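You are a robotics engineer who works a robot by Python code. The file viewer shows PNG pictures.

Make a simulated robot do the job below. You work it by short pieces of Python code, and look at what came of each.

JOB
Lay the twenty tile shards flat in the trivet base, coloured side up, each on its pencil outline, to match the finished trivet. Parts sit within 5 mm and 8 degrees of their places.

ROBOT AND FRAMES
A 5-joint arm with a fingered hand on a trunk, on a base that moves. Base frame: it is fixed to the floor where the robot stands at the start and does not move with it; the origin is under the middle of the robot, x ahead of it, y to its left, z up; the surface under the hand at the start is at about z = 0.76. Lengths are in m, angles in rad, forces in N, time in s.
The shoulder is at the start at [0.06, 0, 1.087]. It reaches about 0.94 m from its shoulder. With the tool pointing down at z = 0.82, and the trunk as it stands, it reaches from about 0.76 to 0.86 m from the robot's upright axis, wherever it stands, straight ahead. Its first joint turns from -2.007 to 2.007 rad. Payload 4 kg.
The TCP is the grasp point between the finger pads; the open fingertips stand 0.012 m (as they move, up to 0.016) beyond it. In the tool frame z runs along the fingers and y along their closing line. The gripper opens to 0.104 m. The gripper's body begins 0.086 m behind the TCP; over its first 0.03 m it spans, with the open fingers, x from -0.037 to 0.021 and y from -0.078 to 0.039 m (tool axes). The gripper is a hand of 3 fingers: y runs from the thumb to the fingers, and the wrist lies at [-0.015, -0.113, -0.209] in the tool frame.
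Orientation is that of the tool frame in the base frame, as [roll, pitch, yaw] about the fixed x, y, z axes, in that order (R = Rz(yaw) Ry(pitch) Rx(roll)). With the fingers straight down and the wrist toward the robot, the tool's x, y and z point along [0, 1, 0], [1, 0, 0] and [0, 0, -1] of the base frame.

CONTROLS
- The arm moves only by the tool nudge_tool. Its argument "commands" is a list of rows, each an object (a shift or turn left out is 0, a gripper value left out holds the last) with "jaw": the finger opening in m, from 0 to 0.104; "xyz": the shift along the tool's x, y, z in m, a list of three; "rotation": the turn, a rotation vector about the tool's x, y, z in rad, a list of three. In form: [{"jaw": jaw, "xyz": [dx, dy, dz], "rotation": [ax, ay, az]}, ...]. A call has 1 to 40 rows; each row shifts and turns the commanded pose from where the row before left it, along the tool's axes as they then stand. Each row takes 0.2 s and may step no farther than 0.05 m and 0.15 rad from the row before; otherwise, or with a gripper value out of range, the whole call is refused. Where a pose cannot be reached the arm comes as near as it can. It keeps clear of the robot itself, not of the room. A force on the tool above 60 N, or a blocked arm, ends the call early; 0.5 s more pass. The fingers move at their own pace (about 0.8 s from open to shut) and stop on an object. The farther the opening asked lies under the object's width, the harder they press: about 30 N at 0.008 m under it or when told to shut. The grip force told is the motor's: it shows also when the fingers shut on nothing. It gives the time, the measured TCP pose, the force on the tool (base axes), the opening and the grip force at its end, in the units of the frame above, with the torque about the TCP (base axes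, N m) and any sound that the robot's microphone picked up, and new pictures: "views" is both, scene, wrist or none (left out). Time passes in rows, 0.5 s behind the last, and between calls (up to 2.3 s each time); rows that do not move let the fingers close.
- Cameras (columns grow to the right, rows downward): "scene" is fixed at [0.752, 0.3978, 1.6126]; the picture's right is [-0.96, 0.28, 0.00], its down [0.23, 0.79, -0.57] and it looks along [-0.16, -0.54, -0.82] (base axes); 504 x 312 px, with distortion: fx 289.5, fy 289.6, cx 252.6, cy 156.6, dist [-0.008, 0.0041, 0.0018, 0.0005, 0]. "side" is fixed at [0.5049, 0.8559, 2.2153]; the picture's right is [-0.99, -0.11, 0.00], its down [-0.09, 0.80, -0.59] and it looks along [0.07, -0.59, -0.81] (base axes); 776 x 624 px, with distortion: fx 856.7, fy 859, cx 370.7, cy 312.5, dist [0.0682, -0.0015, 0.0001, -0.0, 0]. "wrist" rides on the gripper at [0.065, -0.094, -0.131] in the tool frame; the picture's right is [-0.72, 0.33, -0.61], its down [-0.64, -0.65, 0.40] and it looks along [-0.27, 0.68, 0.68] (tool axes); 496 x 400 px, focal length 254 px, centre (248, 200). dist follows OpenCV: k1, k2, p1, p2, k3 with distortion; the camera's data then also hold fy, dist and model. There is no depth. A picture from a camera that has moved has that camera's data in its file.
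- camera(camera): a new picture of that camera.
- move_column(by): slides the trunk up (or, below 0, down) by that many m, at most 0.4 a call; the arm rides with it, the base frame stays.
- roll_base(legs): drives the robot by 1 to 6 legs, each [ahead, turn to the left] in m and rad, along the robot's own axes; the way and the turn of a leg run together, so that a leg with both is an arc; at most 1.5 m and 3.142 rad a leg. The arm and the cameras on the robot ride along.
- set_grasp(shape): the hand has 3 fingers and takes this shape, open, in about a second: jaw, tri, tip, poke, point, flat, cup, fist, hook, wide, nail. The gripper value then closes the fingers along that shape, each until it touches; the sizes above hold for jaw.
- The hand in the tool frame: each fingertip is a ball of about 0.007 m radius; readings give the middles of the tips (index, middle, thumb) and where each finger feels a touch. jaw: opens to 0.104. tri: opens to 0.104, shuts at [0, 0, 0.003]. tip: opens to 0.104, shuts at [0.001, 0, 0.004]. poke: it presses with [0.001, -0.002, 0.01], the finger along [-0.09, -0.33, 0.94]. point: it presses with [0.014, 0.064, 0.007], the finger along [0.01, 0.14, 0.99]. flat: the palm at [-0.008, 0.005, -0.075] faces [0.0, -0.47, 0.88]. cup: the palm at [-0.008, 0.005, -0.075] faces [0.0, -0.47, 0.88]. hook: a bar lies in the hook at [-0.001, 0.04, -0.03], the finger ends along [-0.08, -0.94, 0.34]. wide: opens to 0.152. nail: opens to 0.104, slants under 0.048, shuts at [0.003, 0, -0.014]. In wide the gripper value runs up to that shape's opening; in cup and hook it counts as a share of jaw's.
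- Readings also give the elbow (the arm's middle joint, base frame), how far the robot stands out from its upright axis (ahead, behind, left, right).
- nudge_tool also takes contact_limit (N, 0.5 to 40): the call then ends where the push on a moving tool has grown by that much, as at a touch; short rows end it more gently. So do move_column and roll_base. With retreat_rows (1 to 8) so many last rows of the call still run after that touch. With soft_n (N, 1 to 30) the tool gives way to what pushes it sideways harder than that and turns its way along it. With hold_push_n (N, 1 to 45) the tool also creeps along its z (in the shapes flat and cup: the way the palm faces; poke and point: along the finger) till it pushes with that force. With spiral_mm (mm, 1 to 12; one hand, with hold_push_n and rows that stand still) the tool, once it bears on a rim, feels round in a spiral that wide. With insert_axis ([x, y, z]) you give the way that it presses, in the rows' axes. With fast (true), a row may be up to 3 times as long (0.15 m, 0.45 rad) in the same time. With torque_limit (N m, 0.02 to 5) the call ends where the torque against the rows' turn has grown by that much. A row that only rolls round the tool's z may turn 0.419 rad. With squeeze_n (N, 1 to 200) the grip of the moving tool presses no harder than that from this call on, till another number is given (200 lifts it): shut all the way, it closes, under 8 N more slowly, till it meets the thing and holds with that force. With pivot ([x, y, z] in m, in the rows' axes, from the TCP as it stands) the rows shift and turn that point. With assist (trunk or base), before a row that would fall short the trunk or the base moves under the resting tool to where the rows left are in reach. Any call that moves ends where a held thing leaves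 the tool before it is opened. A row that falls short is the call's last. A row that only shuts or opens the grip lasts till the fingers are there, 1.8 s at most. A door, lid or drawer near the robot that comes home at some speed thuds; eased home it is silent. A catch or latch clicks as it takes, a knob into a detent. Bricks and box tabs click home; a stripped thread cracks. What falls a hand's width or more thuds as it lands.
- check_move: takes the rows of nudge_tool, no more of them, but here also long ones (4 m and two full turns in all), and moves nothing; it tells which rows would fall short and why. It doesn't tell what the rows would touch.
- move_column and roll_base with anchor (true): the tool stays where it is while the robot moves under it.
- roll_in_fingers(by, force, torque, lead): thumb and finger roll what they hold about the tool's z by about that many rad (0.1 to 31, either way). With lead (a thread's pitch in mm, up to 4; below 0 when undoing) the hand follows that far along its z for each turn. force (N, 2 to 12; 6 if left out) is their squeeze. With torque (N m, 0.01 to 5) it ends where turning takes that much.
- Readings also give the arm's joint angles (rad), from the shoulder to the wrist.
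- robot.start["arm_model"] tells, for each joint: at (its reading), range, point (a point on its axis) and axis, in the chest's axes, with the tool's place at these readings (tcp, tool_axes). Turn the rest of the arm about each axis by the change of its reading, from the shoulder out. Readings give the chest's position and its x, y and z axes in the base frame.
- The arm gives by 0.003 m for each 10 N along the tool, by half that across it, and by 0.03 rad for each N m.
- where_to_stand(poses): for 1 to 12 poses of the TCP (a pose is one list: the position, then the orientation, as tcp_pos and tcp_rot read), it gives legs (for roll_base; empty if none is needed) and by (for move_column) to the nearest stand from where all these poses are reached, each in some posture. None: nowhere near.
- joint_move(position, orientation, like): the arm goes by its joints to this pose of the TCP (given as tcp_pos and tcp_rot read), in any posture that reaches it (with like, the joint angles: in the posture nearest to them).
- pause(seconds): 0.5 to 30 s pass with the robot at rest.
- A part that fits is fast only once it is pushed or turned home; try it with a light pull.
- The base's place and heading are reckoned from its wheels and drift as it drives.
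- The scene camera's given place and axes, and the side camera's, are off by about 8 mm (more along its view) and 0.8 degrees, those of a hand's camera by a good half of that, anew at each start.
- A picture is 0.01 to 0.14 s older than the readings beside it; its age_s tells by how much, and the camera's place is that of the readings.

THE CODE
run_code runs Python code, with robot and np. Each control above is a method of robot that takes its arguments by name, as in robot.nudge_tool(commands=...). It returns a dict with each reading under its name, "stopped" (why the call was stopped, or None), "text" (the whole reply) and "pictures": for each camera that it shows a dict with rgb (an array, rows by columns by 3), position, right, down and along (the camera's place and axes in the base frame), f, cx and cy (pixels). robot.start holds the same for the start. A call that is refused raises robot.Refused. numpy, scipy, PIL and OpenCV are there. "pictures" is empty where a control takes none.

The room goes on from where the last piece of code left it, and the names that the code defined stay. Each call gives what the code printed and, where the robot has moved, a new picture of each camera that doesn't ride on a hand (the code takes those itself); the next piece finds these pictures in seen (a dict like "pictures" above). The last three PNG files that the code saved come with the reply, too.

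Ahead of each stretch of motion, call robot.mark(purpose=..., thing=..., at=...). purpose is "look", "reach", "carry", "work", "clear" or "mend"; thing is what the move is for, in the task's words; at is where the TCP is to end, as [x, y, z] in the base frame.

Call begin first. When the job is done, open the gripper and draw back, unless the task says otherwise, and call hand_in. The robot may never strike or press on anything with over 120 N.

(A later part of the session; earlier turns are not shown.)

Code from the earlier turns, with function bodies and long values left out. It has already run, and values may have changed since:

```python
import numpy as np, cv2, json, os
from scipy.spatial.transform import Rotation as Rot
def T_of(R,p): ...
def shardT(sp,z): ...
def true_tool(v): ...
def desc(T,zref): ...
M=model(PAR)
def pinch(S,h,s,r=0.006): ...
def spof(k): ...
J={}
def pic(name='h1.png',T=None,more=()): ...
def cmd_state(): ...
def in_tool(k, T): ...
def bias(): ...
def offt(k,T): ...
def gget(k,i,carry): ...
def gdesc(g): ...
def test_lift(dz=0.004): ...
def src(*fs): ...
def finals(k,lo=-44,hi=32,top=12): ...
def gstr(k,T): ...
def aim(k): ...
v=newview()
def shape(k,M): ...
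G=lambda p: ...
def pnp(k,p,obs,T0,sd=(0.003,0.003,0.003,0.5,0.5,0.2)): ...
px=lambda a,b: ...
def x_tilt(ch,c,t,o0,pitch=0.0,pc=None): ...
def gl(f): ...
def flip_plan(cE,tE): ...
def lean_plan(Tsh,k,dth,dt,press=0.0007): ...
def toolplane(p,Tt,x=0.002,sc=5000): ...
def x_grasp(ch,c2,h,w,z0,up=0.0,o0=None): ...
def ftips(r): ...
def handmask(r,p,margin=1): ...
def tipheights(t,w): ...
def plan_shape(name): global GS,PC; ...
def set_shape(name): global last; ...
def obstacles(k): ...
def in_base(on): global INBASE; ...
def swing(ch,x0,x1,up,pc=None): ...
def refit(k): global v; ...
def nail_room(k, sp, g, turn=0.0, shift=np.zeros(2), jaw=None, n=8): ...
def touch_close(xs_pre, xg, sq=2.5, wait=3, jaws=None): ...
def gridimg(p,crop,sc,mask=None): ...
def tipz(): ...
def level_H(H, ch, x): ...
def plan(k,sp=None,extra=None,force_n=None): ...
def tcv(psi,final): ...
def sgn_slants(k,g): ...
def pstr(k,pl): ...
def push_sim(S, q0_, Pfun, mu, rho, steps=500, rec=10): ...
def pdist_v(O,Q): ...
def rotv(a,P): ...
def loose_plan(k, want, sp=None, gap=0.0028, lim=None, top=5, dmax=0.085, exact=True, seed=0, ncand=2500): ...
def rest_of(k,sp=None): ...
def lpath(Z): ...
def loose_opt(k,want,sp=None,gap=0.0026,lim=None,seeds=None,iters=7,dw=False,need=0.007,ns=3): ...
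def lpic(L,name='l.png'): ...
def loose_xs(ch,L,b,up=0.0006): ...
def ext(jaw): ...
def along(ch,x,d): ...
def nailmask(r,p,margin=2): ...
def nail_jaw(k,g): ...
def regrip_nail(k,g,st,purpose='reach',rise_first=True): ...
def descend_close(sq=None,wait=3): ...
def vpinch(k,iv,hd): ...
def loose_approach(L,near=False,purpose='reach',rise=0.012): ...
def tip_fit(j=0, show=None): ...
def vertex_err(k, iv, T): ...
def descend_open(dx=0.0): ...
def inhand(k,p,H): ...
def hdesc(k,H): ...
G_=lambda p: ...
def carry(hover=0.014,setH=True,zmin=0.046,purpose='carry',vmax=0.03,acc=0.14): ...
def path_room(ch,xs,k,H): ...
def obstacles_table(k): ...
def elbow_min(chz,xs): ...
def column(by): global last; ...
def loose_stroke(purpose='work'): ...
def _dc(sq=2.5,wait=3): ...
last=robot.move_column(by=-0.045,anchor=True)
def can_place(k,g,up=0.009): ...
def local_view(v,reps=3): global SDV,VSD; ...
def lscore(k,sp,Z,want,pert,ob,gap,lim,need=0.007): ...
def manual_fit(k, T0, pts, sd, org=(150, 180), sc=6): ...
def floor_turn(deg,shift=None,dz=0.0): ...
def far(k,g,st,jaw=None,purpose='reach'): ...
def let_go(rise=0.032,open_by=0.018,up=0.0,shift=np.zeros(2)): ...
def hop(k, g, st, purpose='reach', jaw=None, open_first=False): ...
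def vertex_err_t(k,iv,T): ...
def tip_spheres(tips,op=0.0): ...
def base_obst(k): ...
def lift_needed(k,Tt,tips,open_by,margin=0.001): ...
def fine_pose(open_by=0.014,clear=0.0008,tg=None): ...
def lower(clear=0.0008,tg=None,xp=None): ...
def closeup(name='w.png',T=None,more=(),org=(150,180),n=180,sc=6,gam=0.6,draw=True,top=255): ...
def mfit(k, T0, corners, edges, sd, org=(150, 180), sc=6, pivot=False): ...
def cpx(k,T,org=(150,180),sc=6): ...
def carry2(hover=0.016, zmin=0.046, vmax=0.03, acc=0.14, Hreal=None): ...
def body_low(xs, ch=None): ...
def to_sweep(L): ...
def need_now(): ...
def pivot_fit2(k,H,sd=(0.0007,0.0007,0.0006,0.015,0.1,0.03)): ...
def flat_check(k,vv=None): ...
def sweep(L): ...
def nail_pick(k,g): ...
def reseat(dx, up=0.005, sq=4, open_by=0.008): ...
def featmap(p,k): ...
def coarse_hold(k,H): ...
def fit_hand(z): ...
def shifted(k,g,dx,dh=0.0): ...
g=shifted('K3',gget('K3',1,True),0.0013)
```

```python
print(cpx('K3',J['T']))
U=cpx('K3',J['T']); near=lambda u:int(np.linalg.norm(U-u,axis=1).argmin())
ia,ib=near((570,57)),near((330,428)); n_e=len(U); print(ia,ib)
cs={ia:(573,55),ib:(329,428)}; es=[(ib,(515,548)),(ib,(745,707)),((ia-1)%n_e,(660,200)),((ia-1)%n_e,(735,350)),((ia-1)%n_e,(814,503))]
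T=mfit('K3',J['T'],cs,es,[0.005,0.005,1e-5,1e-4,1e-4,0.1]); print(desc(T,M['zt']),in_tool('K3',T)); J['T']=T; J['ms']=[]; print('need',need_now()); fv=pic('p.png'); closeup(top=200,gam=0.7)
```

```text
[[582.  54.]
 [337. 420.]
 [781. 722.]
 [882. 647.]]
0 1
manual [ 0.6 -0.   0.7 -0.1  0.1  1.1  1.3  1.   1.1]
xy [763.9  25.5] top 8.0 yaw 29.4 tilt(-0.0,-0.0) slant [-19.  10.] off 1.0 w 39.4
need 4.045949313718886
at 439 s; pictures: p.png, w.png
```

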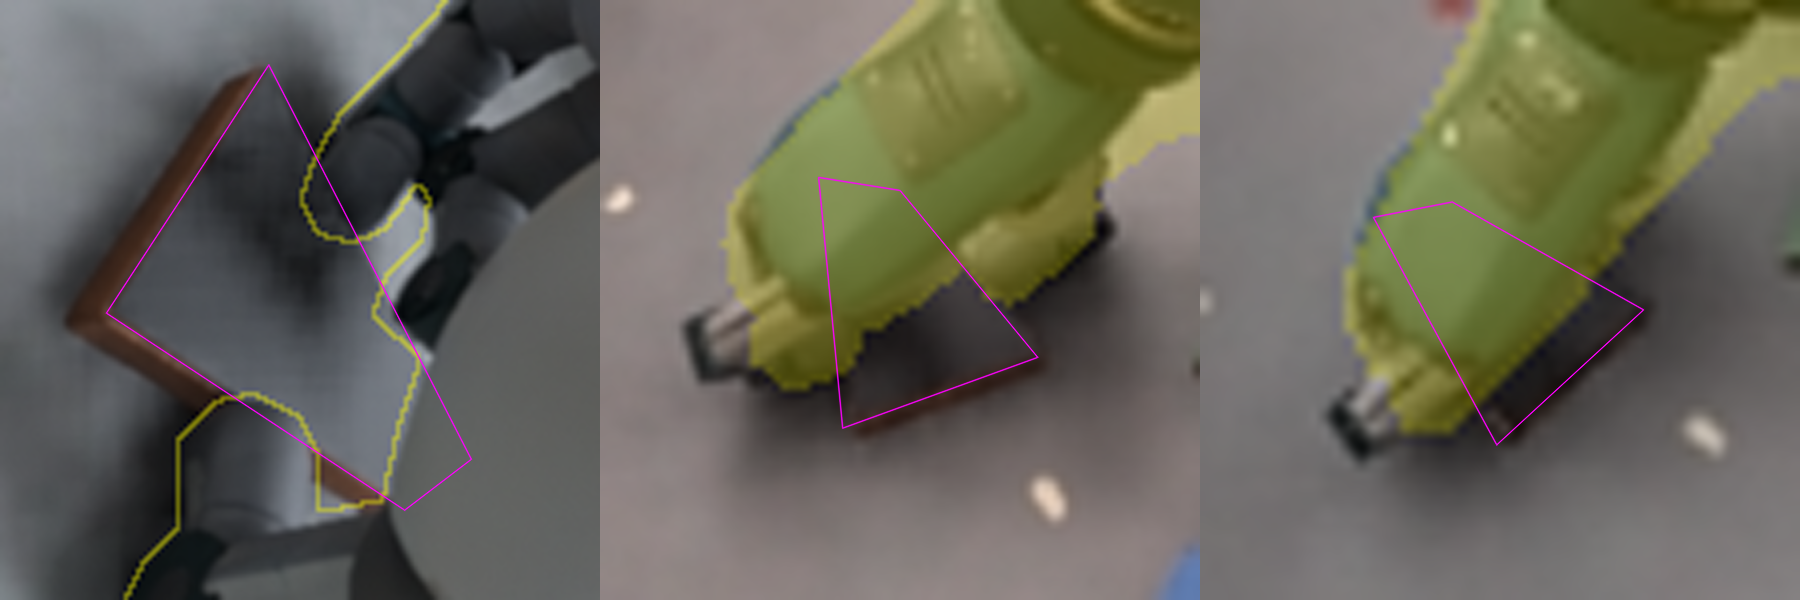

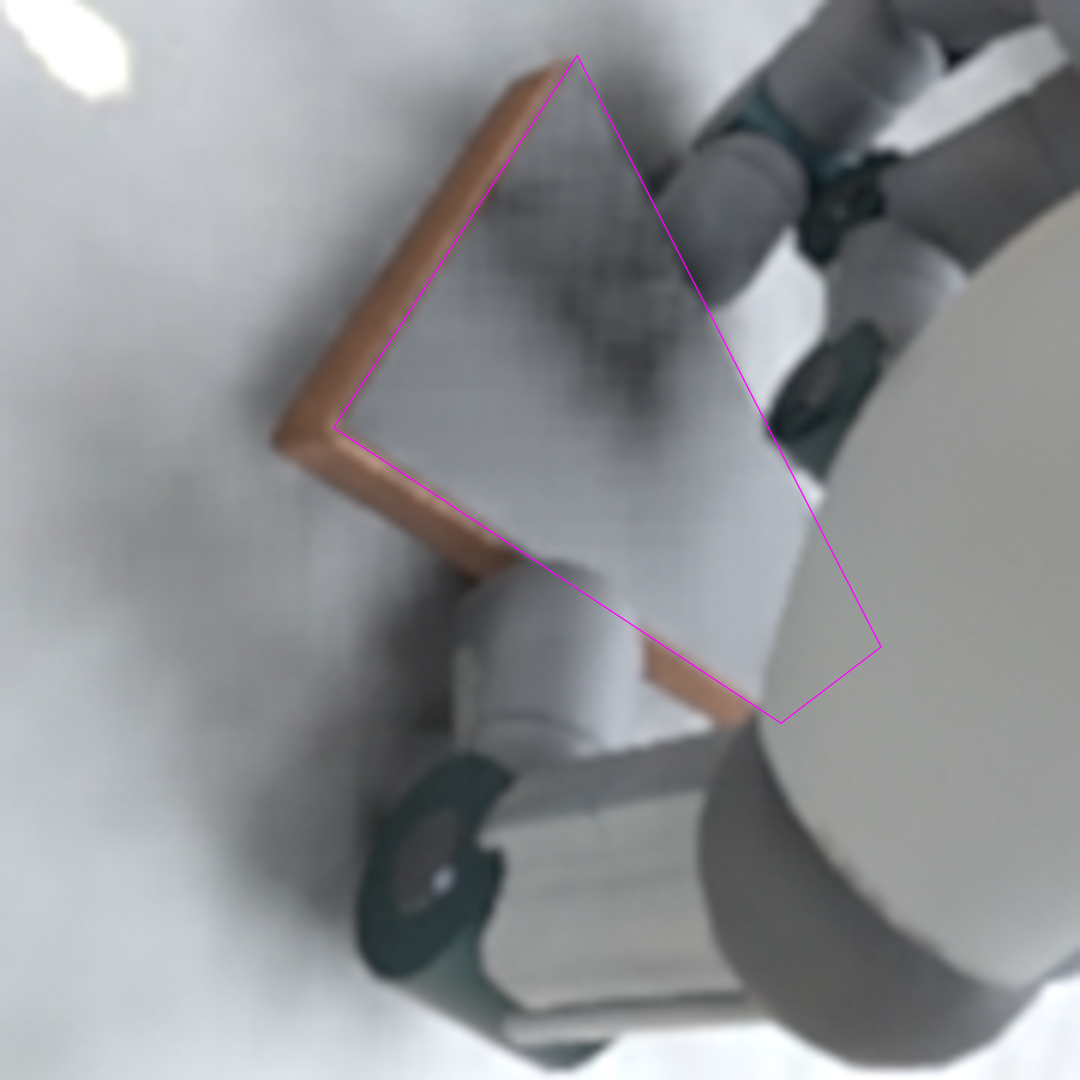

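```python
test_lift(0.005); fv=pic('p.png'); closeup(top=200,gam=0.7); print('need',need_now())
```

```text
n2 0.6s cmdoff [ 0. -0.  0.] err [ 0.1  0.6 -1.   2.3  3.9] F [-0.9, 0.0, -0.9] w 34.9 grip 4.5
   >> touch: [[0.0025, 0.0199, -0.014], -, [0.0032, -0.0201, -0.0148]]
coarse swing 0 twist -1.5
rigid xy [763.7  24. ] top 10.9 yaw 29.4 tilt(0.1,0.1)
fit   xy [762.3  25. ] top 12.0 yaw 30.4 tilt(1.5,-3.0) [(0, [-0.3, 0.2]), (0, [0.1, -0.1]), (0, [-0.5, 0.4]), (1, [0.3, 0.6]), (1, [-0.6, -0.8]), (2, [-0.1, 0.4])] low 1.3
off target [155.1 309.1  30.3]
slant [-18.  11.] off -0.7 w 38.5
need 3.165735852555379
at 439 s; pictures: scene, side, p.png, w.png
```

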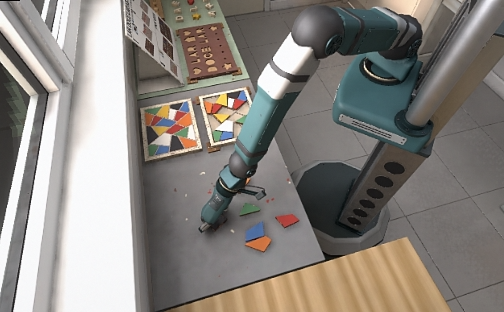

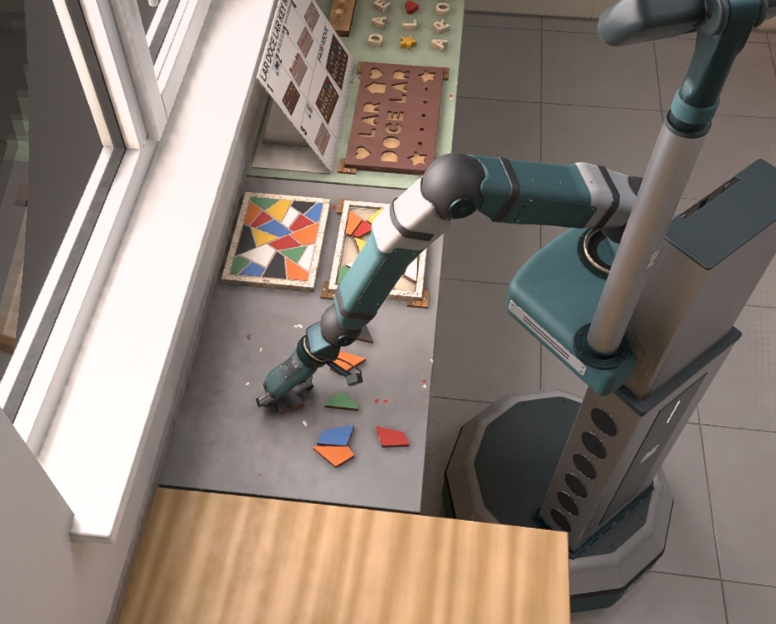

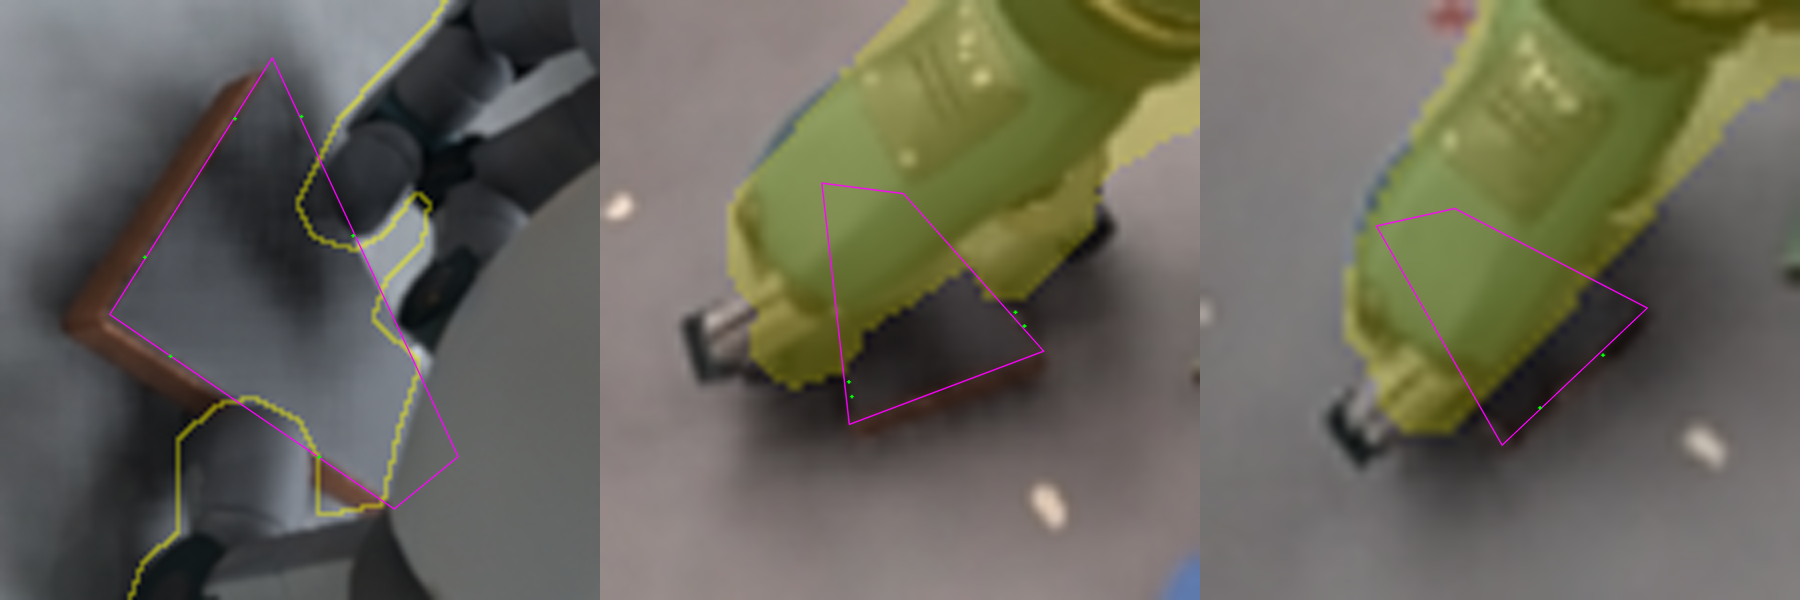

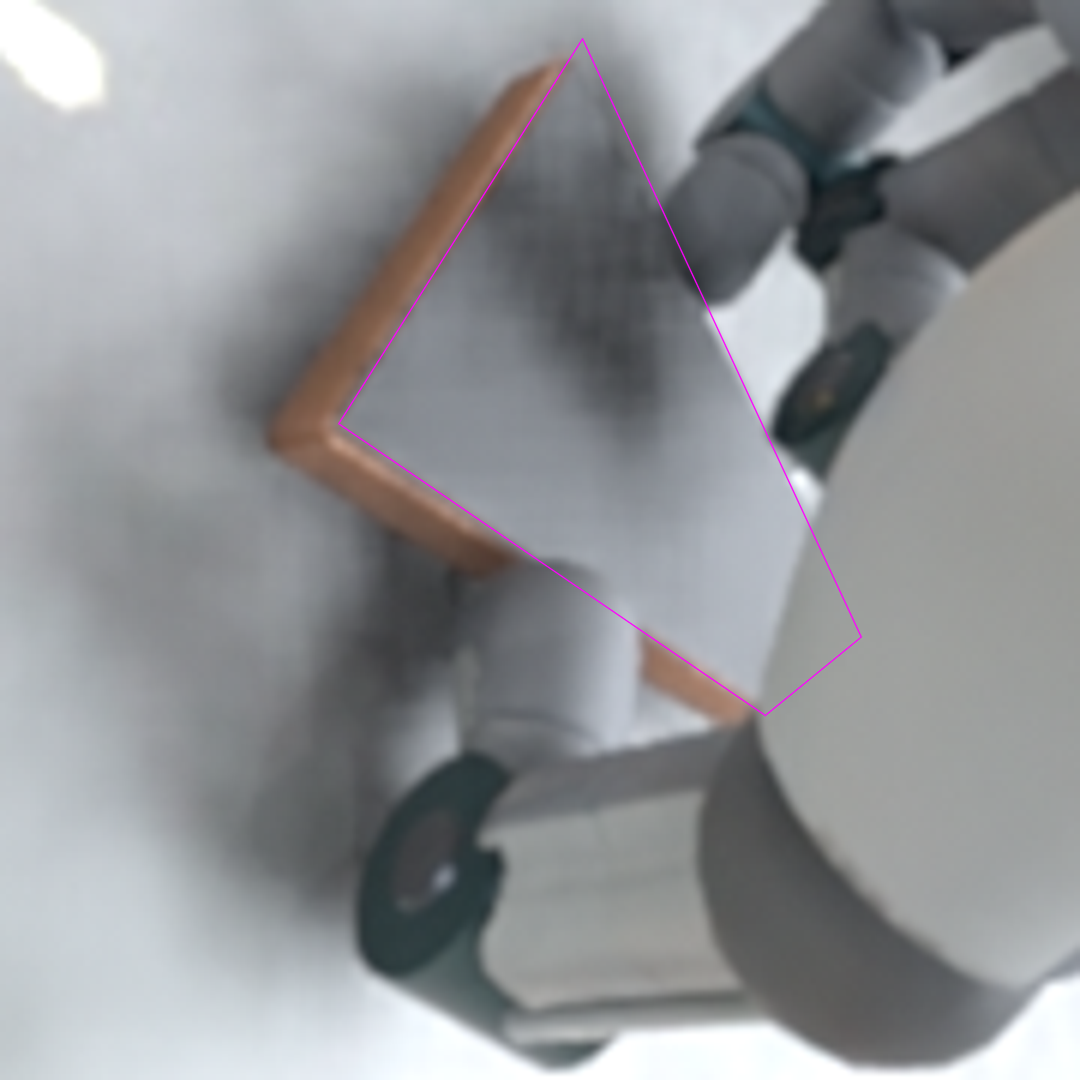

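```python
Tg=shardT([0.7637,0.024,np.radians(29.4)],M['zt']+0.0109)
cs={0:(572,54),1:(326,431)}; es=[(1,(515,549)),(1,(745,707)),(3,(663,205)),(3,(735,362)),(3,(808,508))]
T=mfit('K3',Tg,cs,es,[0.001,0.001,0.0005,0.01,0.05,0.03],pivot=True); print(desc(T,M['zt']),in_tool('K3',T)); J['T']=T; J['H']=np.linalg.inv(true_tool(v))@T; HK=J['H'].copy()
carry(hover=0.018,setH=False,vmax=0.028); fv=pic('p.png'); closeup(top=230,gam=0.7,more=[('K3',true_tool(v)@HK)])
```

```text
manual [ 0.8  0.   0.2 -0.3 -0.4  0.6  1.4  0.1 -0.2]
xy [763.1  24. ] top 11.1 yaw 29.4 tilt(-0.5,-0.1) slant [-19.  10.] off 0.6 w 39.2
plan xy [ 606.9 -283.9] top 26.0 yaw 0.0 tilt(-0.2,3.2)
least room under the shard on the way 10.6
  n18 4.1s cmdoff [-0.  0. -0.] err [0.9 0.6 0.5 4.  7.1] F [0.5, -0.1, -0.3] w 34.9 grip 4.1
   >> touch: [[0.0033, 0.019, -0.0142], -, [0.0027, -0.0203, -0.0154]]
n30 mad 0.39 corr [-0.5  0.8  0.4  3.7  2.6 -1.4] sd 0.13 cmd-seen [ 1.5  0.3  1.  -2.   0.1]
coarse swing 2 twist -1.5
rigid xy [ 605.7 -284. ] top 26.2 yaw 0.1 tilt(-0.1,3.1)
fit   xy [ 606.2 -284.1] top 25.6 yaw -0.7 tilt(1.7,2.7) [(0, [-0.0, 0.0]), (0, [-0.0, -0.1]), (0, [-0.0, -0.0])] low 15.5
off target [-1.  -0.  -0.8]
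gaps {'B1': np.float64(4.3), 'G3': np.float64(1.9), 'W1': np.float64(3.6), 'rimy': np.float64(2.7)}
at 443 s; pictures: scene, side, p.png, w.png
```

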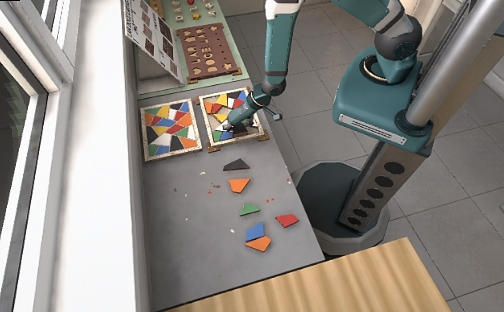

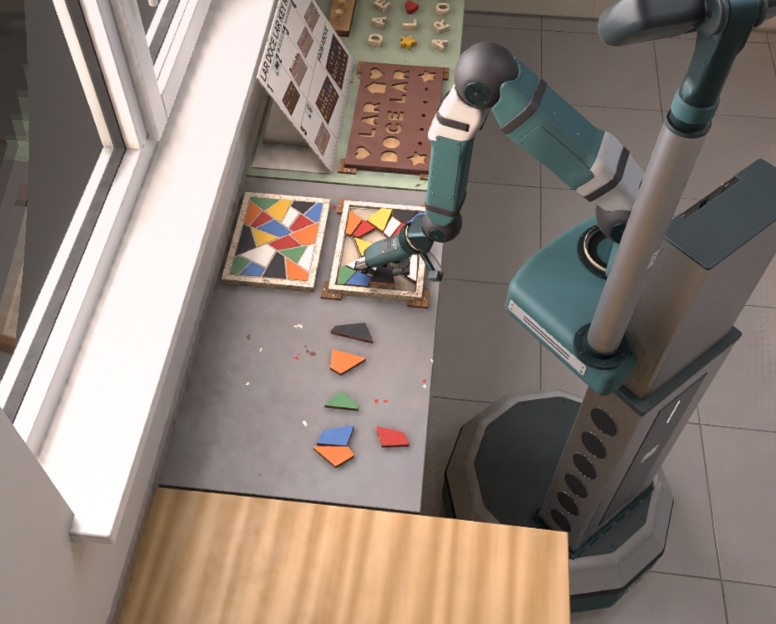

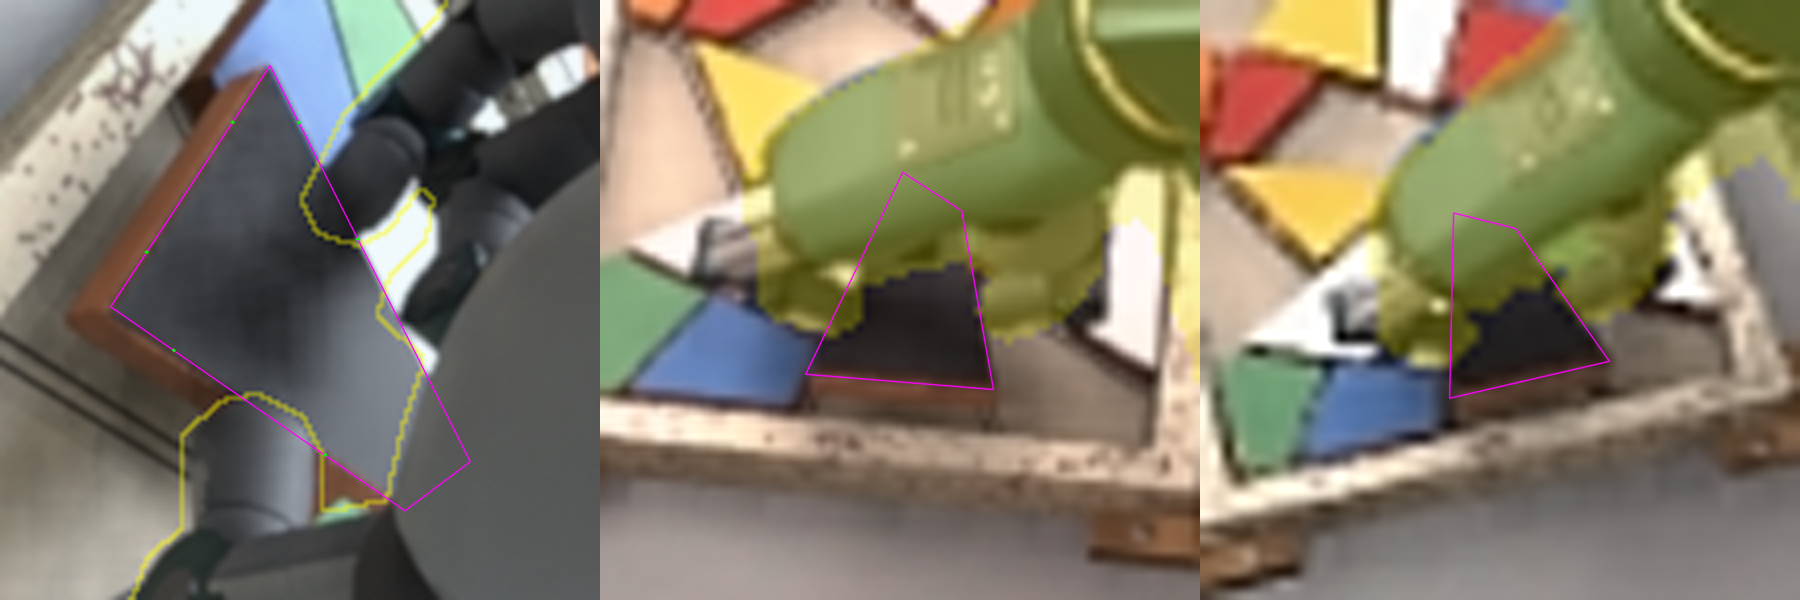

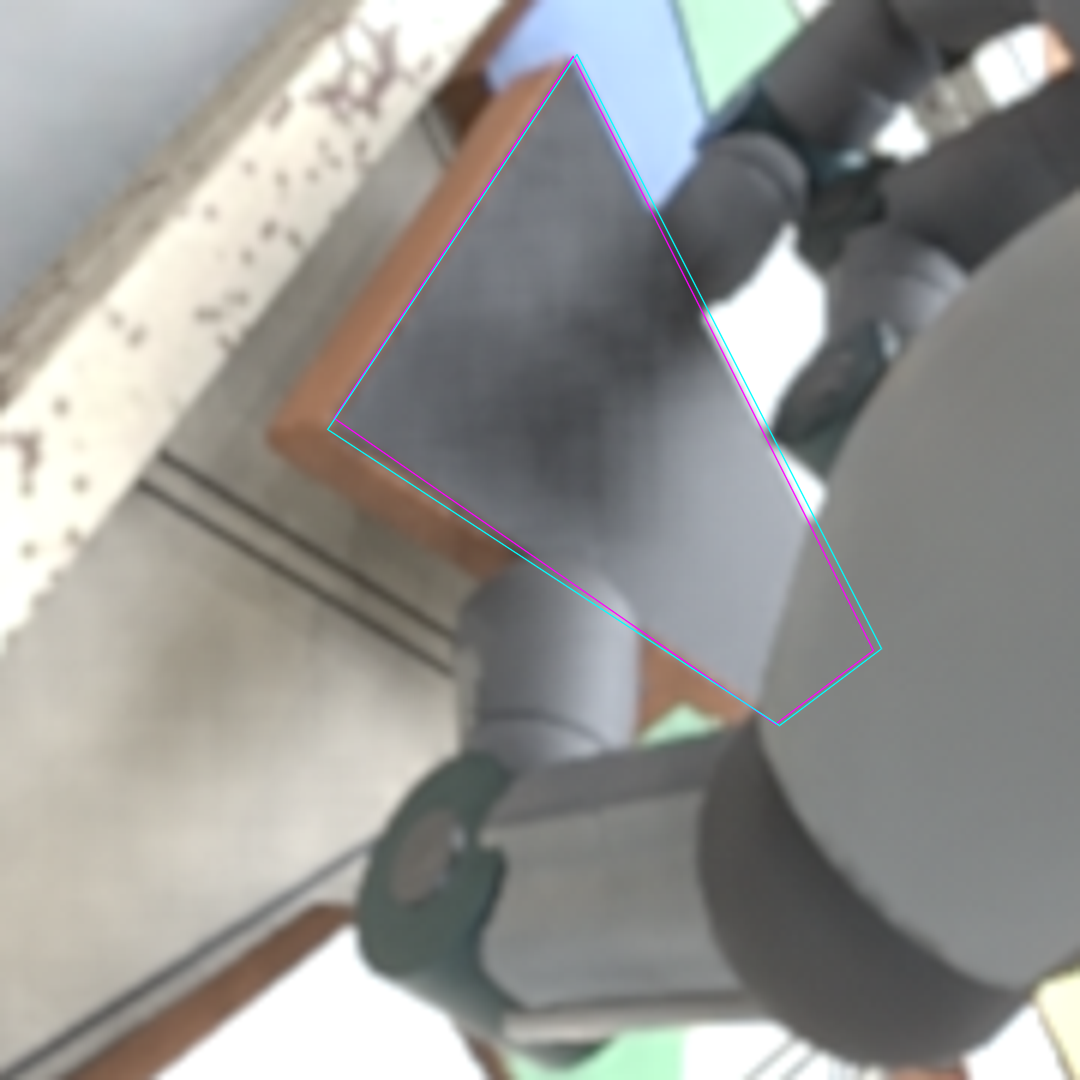

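```python
def blend(A,B): return T_of(Rot.from_matrix([A[:3,:3],B[:3,:3]]).mean().as_matrix(),(A[:3,3]+B[:3,3])/2)
J['H']=blend(J['H'],HK); J['T']=true_tool(v)@J['H']; Hs=J['H'].copy()
lower(clear=0.0011,tg=aim('K3')+[0,-0.0005,0]); Tr=true_tool(v)@Hs; print('kept hold',desc(Tr,M['zf']),offt('K3',Tr),gstr('K3',Tr)); fv=pic('p.png'); closeup(top=230,gam=0.7,more=[('K3',Tr)])
```

```text
aim [-0.3 -0.4 -0. ] plan xy [ 606.9 -284.4] top 17.3 yaw 0.0 tilt(-0.0,0.6) under tips [['B1', 'W1'], []] tip lows [9.1 9. ]
move [  1.   -0.4  -8.8 -20.1  -6.1]
  n2 0.8s cmdoff [-0.  0. -0.] err [ 0.2  0.2  0.5  3.9 -0.7] F [-0.7, 0.1, -0.8] w 34.9 grip 3.9
   >> touch: [[0.0036, 0.0203, -0.0142], -, [0.003, -0.0195, -0.0152]]
n27 mad 0.47 corr [ 0.7 -1.5 -0.1 -4.4 -3.7 -0.9] sd 0.13 cmd-seen [ 1.2  0.3  0.5 -8.3  2.9]
coarse swing 4 twist 0.0
rigid xy [ 607.1 -284.1] top 17.6 yaw -0.0 tilt(0.2,3.6)
fit   xy [ 606.9 -283.7] top 18.1 yaw -0.3 tilt(1.1,3.3) [(0, [-0.1, 0.0]), (0, [-0.1, -0.1]), (0, [-0.1, -0.0]), (1, [0.7, 0.3])] low 8.0
off target [-0.3  0.4 -0.4]
tip lows [9.4 9.6] gaps {'B1': np.float64(3.8), 'G3': np.float64(2.8), 'W1': np.float64(3.0), 'rimy': np.float64(2.5)}
kept hold xy [ 607.1 -284.1] top 17.6 yaw -0.0 tilt(0.2,3.6) [-0.1 -0.  -0.1] {'B1': np.float64(3.5), 'G3': np.float64(2.7), 'W1': np.float64(2.5), 'rimy': np.float64(3.0)}
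at 444 s; pictures: scene, side, p.png, w.png
```

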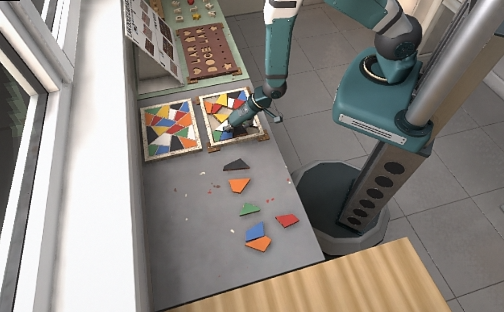

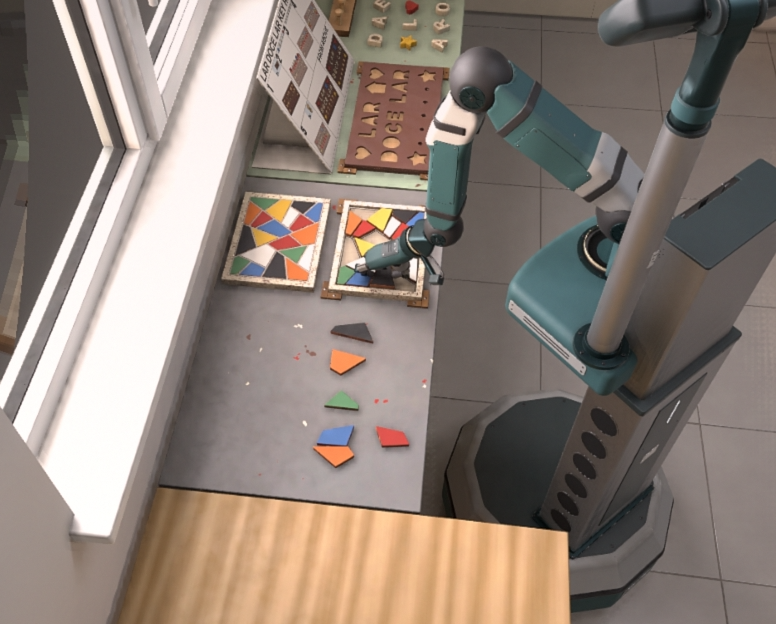

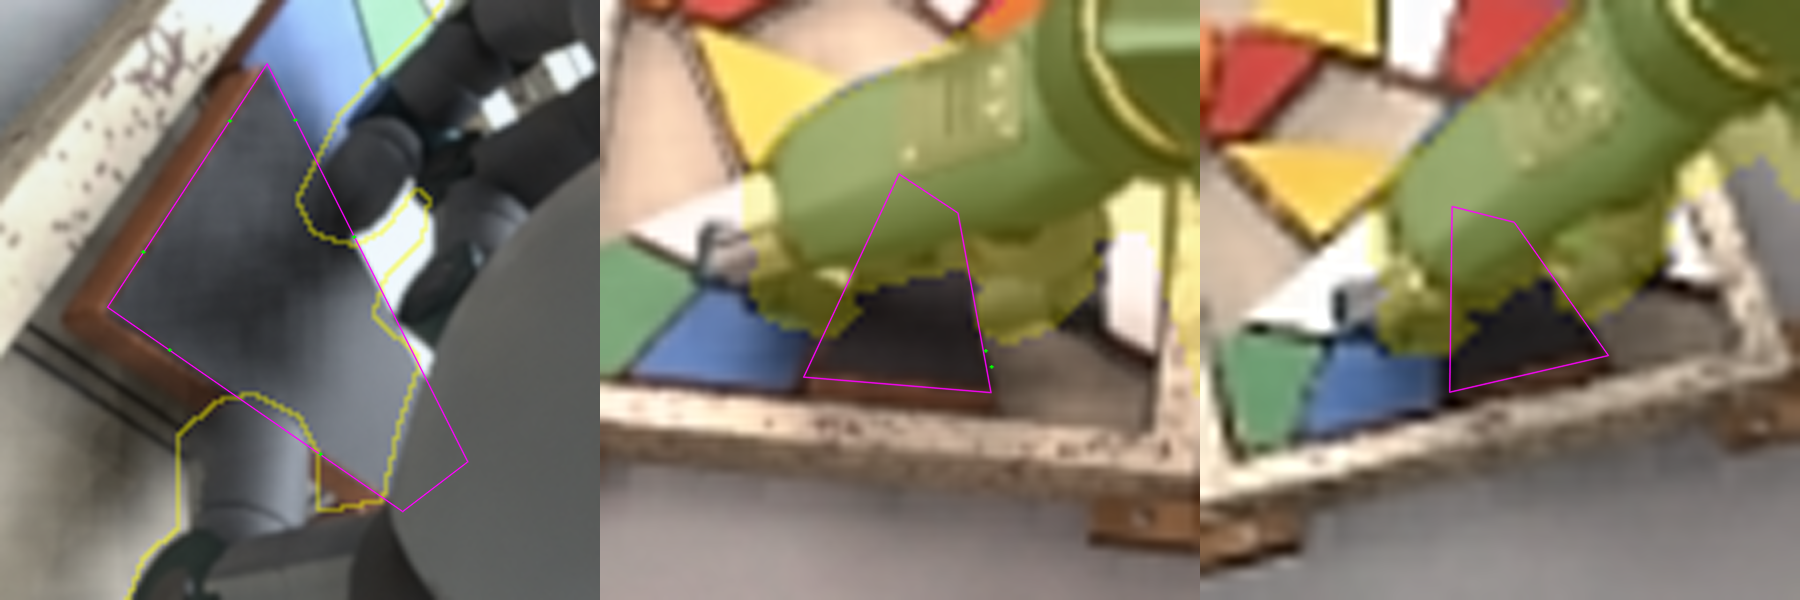

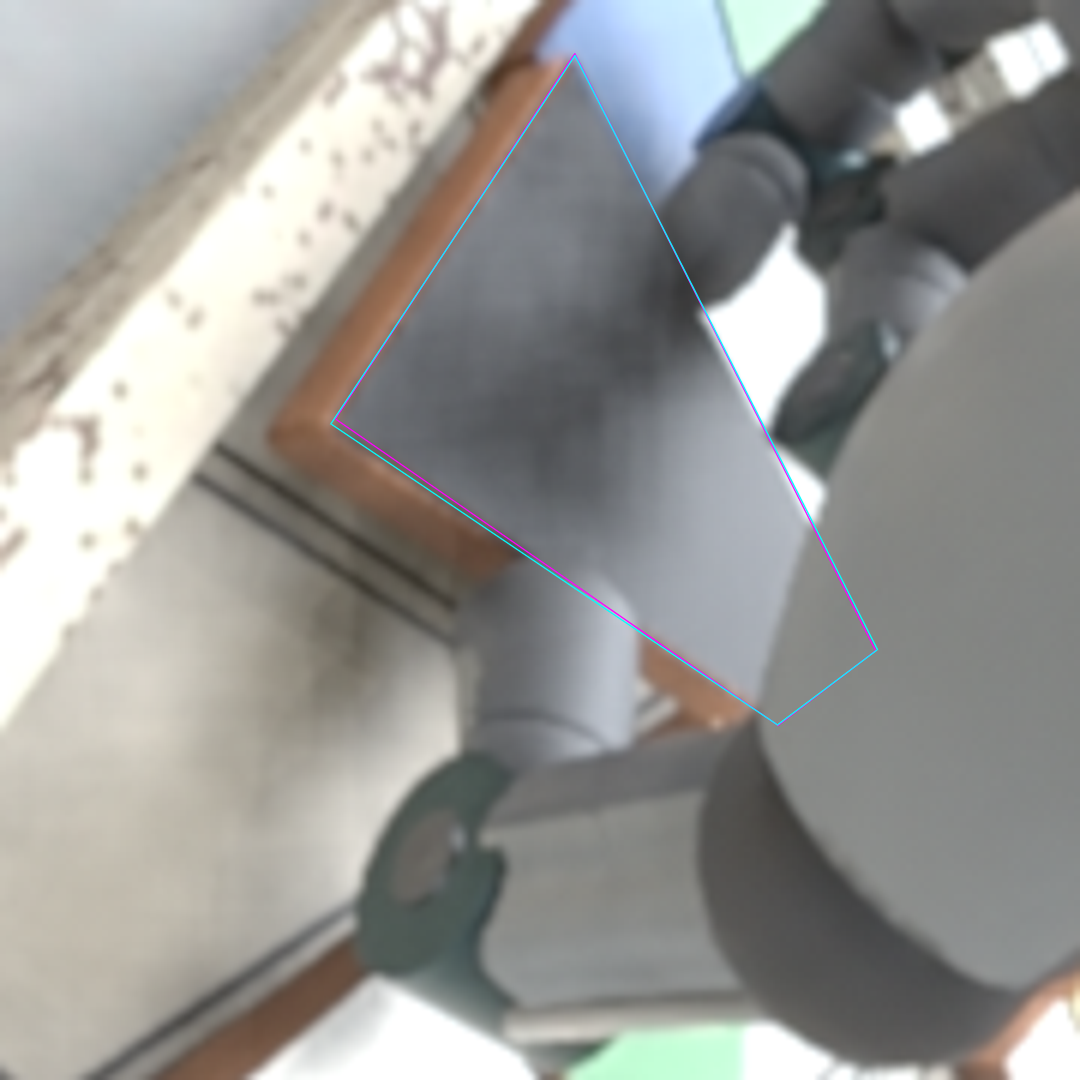

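```python
let_go(rise=0.034,open_by=0.0105,up=-0.0005,shift=np.array([-0.0002,-0.0008])); closeup(top=230,gam=0.7); flat_check('K3')
```

```text
n7 2.3s cmdoff [-0.  0. -0.] err [ 0.8  1.  -0.7  4.2 -0.7] F [-0.2, 0.3, 0.7] w 44.7 grip 0.1
n38 mad 0.27 corr [-0.   0.7  0.4  2.9  0.4  0. ] sd 0.12
PLACED K3 off [-0.8 -0.   0.8] [array([-0.4,  0.3]), array([ 0.2, -0.3]), array([ 0. , -0.1])]
gaps {'B1': np.float64(4.3), 'G3': np.float64(2.5), 'W1': np.float64(2.5), 'rimy': np.float64(2.7)}
K3 xy [ 606.3 -284.1] top 8.1 yaw 0.2 tilt(0.0,1.0) sd [0.2 0.2 0.3 0.3 0.3 0.2] 6
at 446 s; pictures: scene, side, p.png, w.png
```

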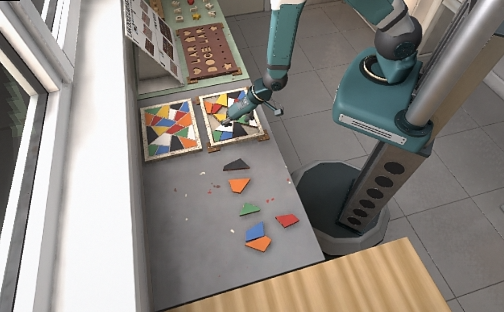

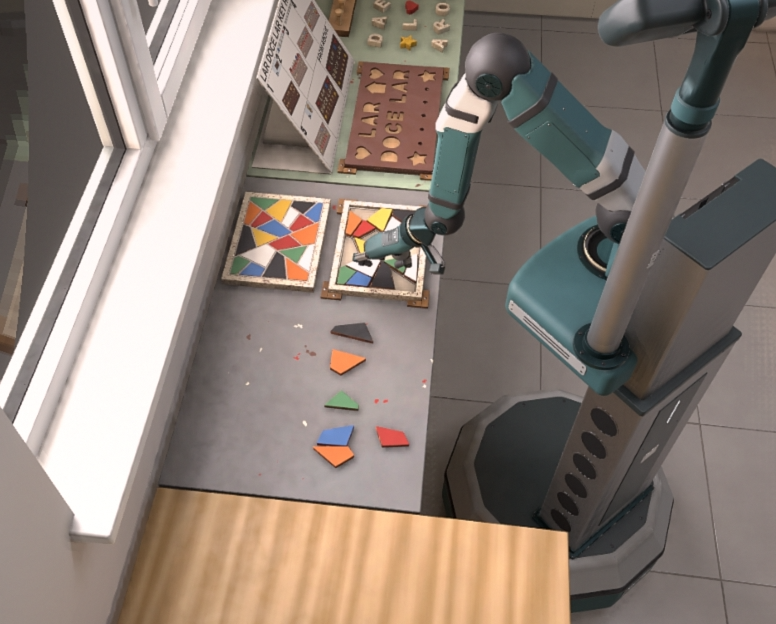

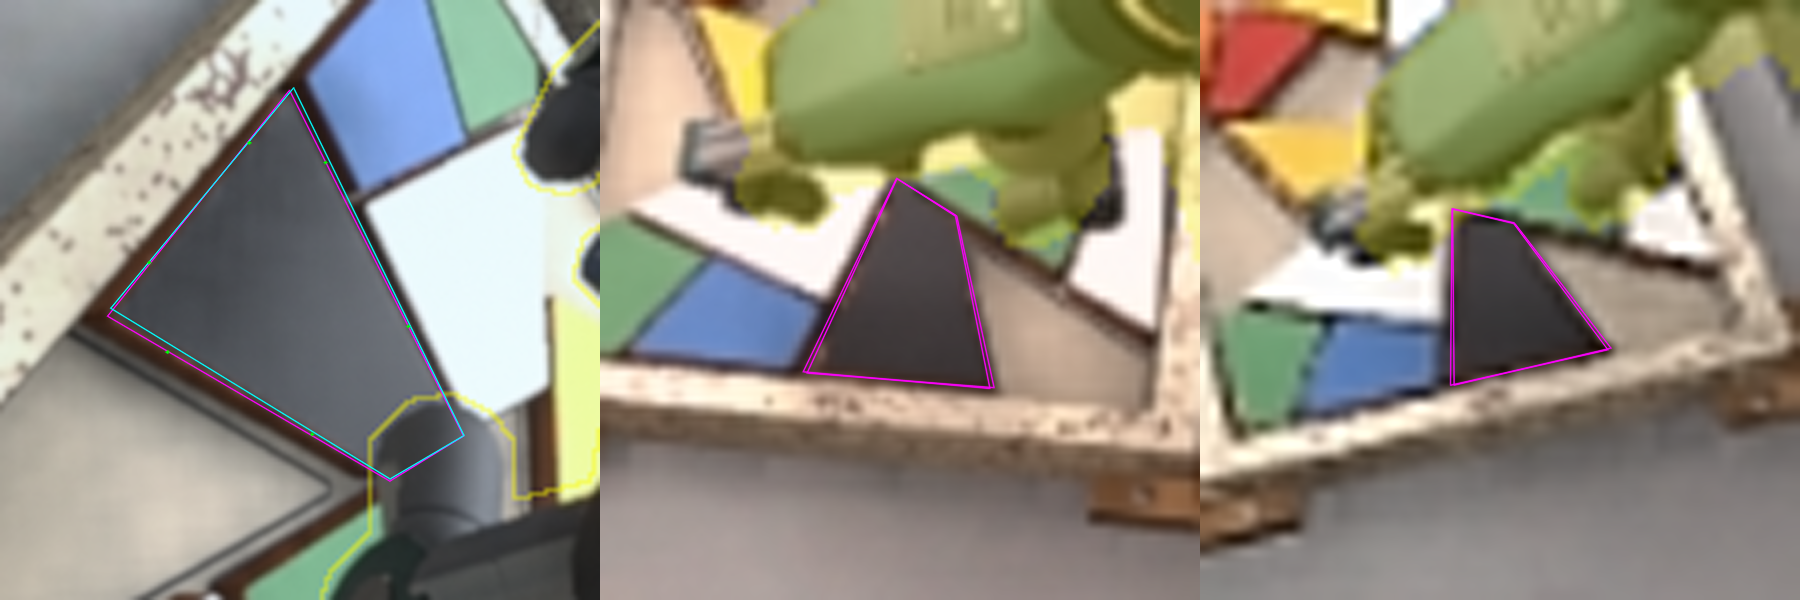

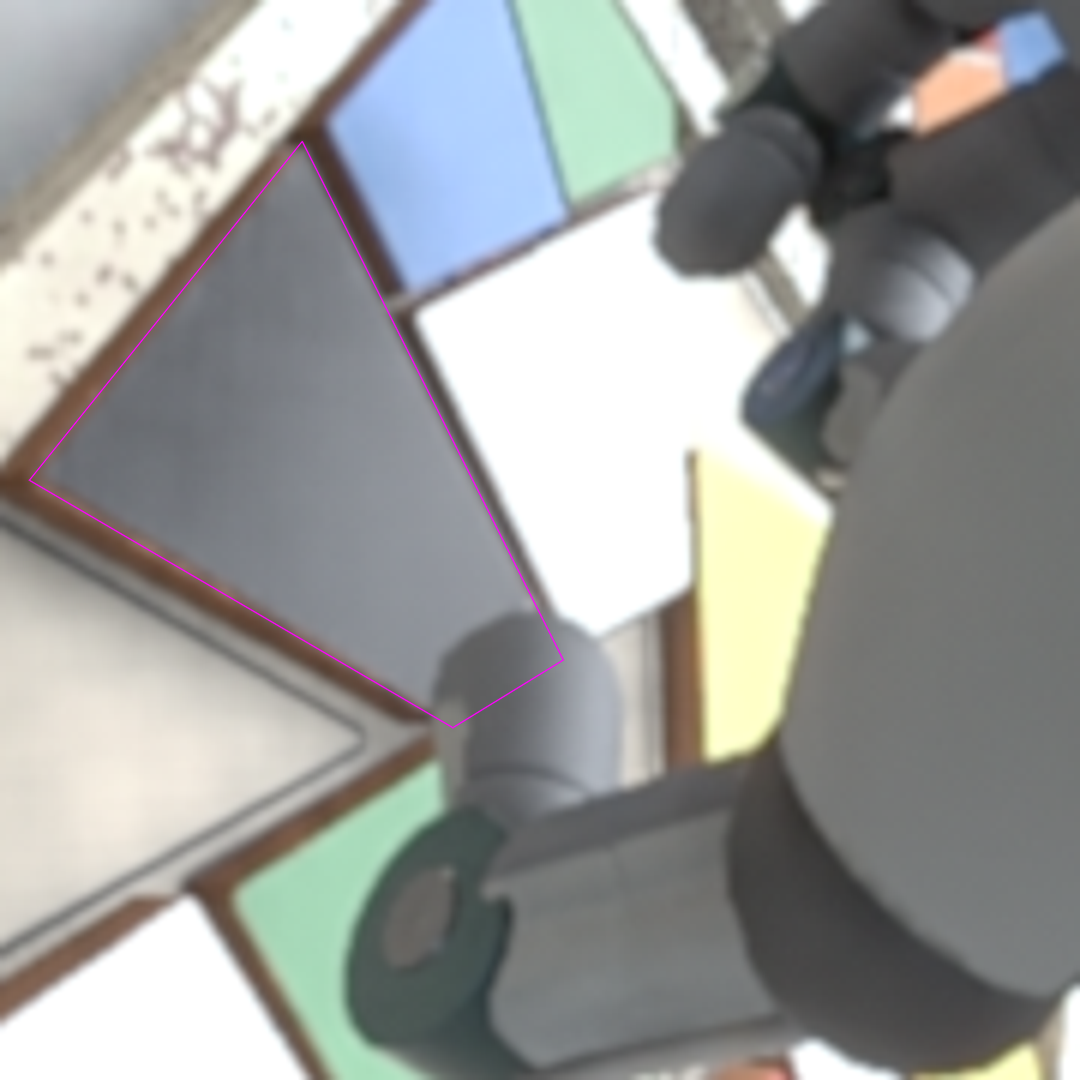

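```python
plan_shape('tip'); k='K1'; finals(k,hi=44); print(spof(k),rest_of(k))
LGOAL=None
LL=loose_opt(k,rest_of(k),ns=3,iters=7,need=0.009,lim=(-44,45)); LGOAL=None; lpic(LL); ch,x0=cmd_state(); print(body_low(loose_xs(ch,LL,np.zeros(5)))); plan_shape('nail')
```

```text
i166 psi -9 slant [-25.  28.] w 44 off -3.3 corner 1.9 rob 28 [['rim'], ['W1']]
  i346 psi -9 slant [-25.  28.] w 44 off -2.8 corner 1.3 rob 29 [['rim'], ['W1']]
  i347 psi -7 slant [-28.  26.] w 44 off -3.3 corner 0.5 rob 28 [['rim'], ['W1', 'Y1']]
  i348 psi -5 slant [-9. 26.] w 45 off -3.0 corner 0.0 V rob 27 [['rim'], ['W1', 'Y1']]
  i349 psi -3 slant [-3. 24.] w 44 off -3.8 corner 0.0 V rob 26 [['rim'], ['W1', 'Y1']]
  i179 psi 17 slant [30.  6.] w 35 off 0.1 corner 15.0 rob 30 [['rim'], ['Y1']]
  i0 psi 19 slant [ 4. 27.] w 34 off -0.0 corner 16.0 rob 27 [['rim'], ['Y1']]
  i1 psi 21 slant [ 1. 24.] w 34 off 0.0 corner 16.9 rob 25 [['rim'], ['Y1']]
  i2 psi 23 slant [-1. 22.] w 34 off 0.1 corner 17.9 rob 22 [['rim'], ['Y1']]
  i3 psi 25 slant [-4. 19.] w 33 off 0.1 corner 18.8 rob 19 [['rim'], ['Y1']]
  i4 psi 27 slant [-7. 16.] w 33 off 0.2 corner 19.7 rob 17 [['rim'], ['Y1']]
  i5 psi 29 slant [-9. 14.] w 33 off 0.2 corner 20.6 rob 14 [['rim'], ['Y1']]
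  i6 psi 31 slant [-12.  11.] w 33 off 0.2 corner 21.5 rob 12 [['rim'], ['Y1']]
  i7 psi 33 slant [-15.   8.] w 33 off 0.2 corner 22.3 rob 15 [['rim'], ['Y1']]
  i8 psi 35 slant [-18.   6.] w 33 off 0.2 corner 23.2 rob 18 [['rim'], ['Y1']]
  i9 psi 37 slant [-20.   3.] w 33 off 0.3 corner 24.0 rob 20 [['rim'], ['Y1']]
  i10 psi 39 slant [-23.   0.] w 33 off 0.3 corner 24.9 rob 23 [['rim'], ['Y1']]
  i11 psi 41 slant [-26.  -2.] w 34 off 0.2 corner 25.7 rob 26 [['rim'], ['Y1']]
  i12 psi 43 slant [-28.  -5.] w 34 off 0.2 corner 26.5 rob 28 [['rim'], ['Y1']]
[ 0.65238241 -0.14699792  1.40283493] -57.39401892014073
  sc 6.1 psi0 41 hand turn -64 w 53 -> got -59 (-60..-58) shift [-12. -12.] room 22.1 corner 3.9
  sc 6.4 psi0 17 hand turn -61 w 67 -> got -58 (-59..-57) shift [ 20. -28.] room 10.1 corner 4.9
  sc 6.4 psi0 44 hand turn -64 w 48 -> got -60 (-61..-59) shift [-15.  -7.] room 17.9 corner 7.2
BEST sc 5.6 psi 42>-18 w 51+0 push [2. 2.] -> got -57 sd 0.8 (-59..-56) shift [-17.  -9.] room 20.5 corner 4.9 gap 3.2
(np.float64(24.9), array([ 0.641, -0.19 ,  0.803]))
at 446 s; pictures: scene, side, l.png
```

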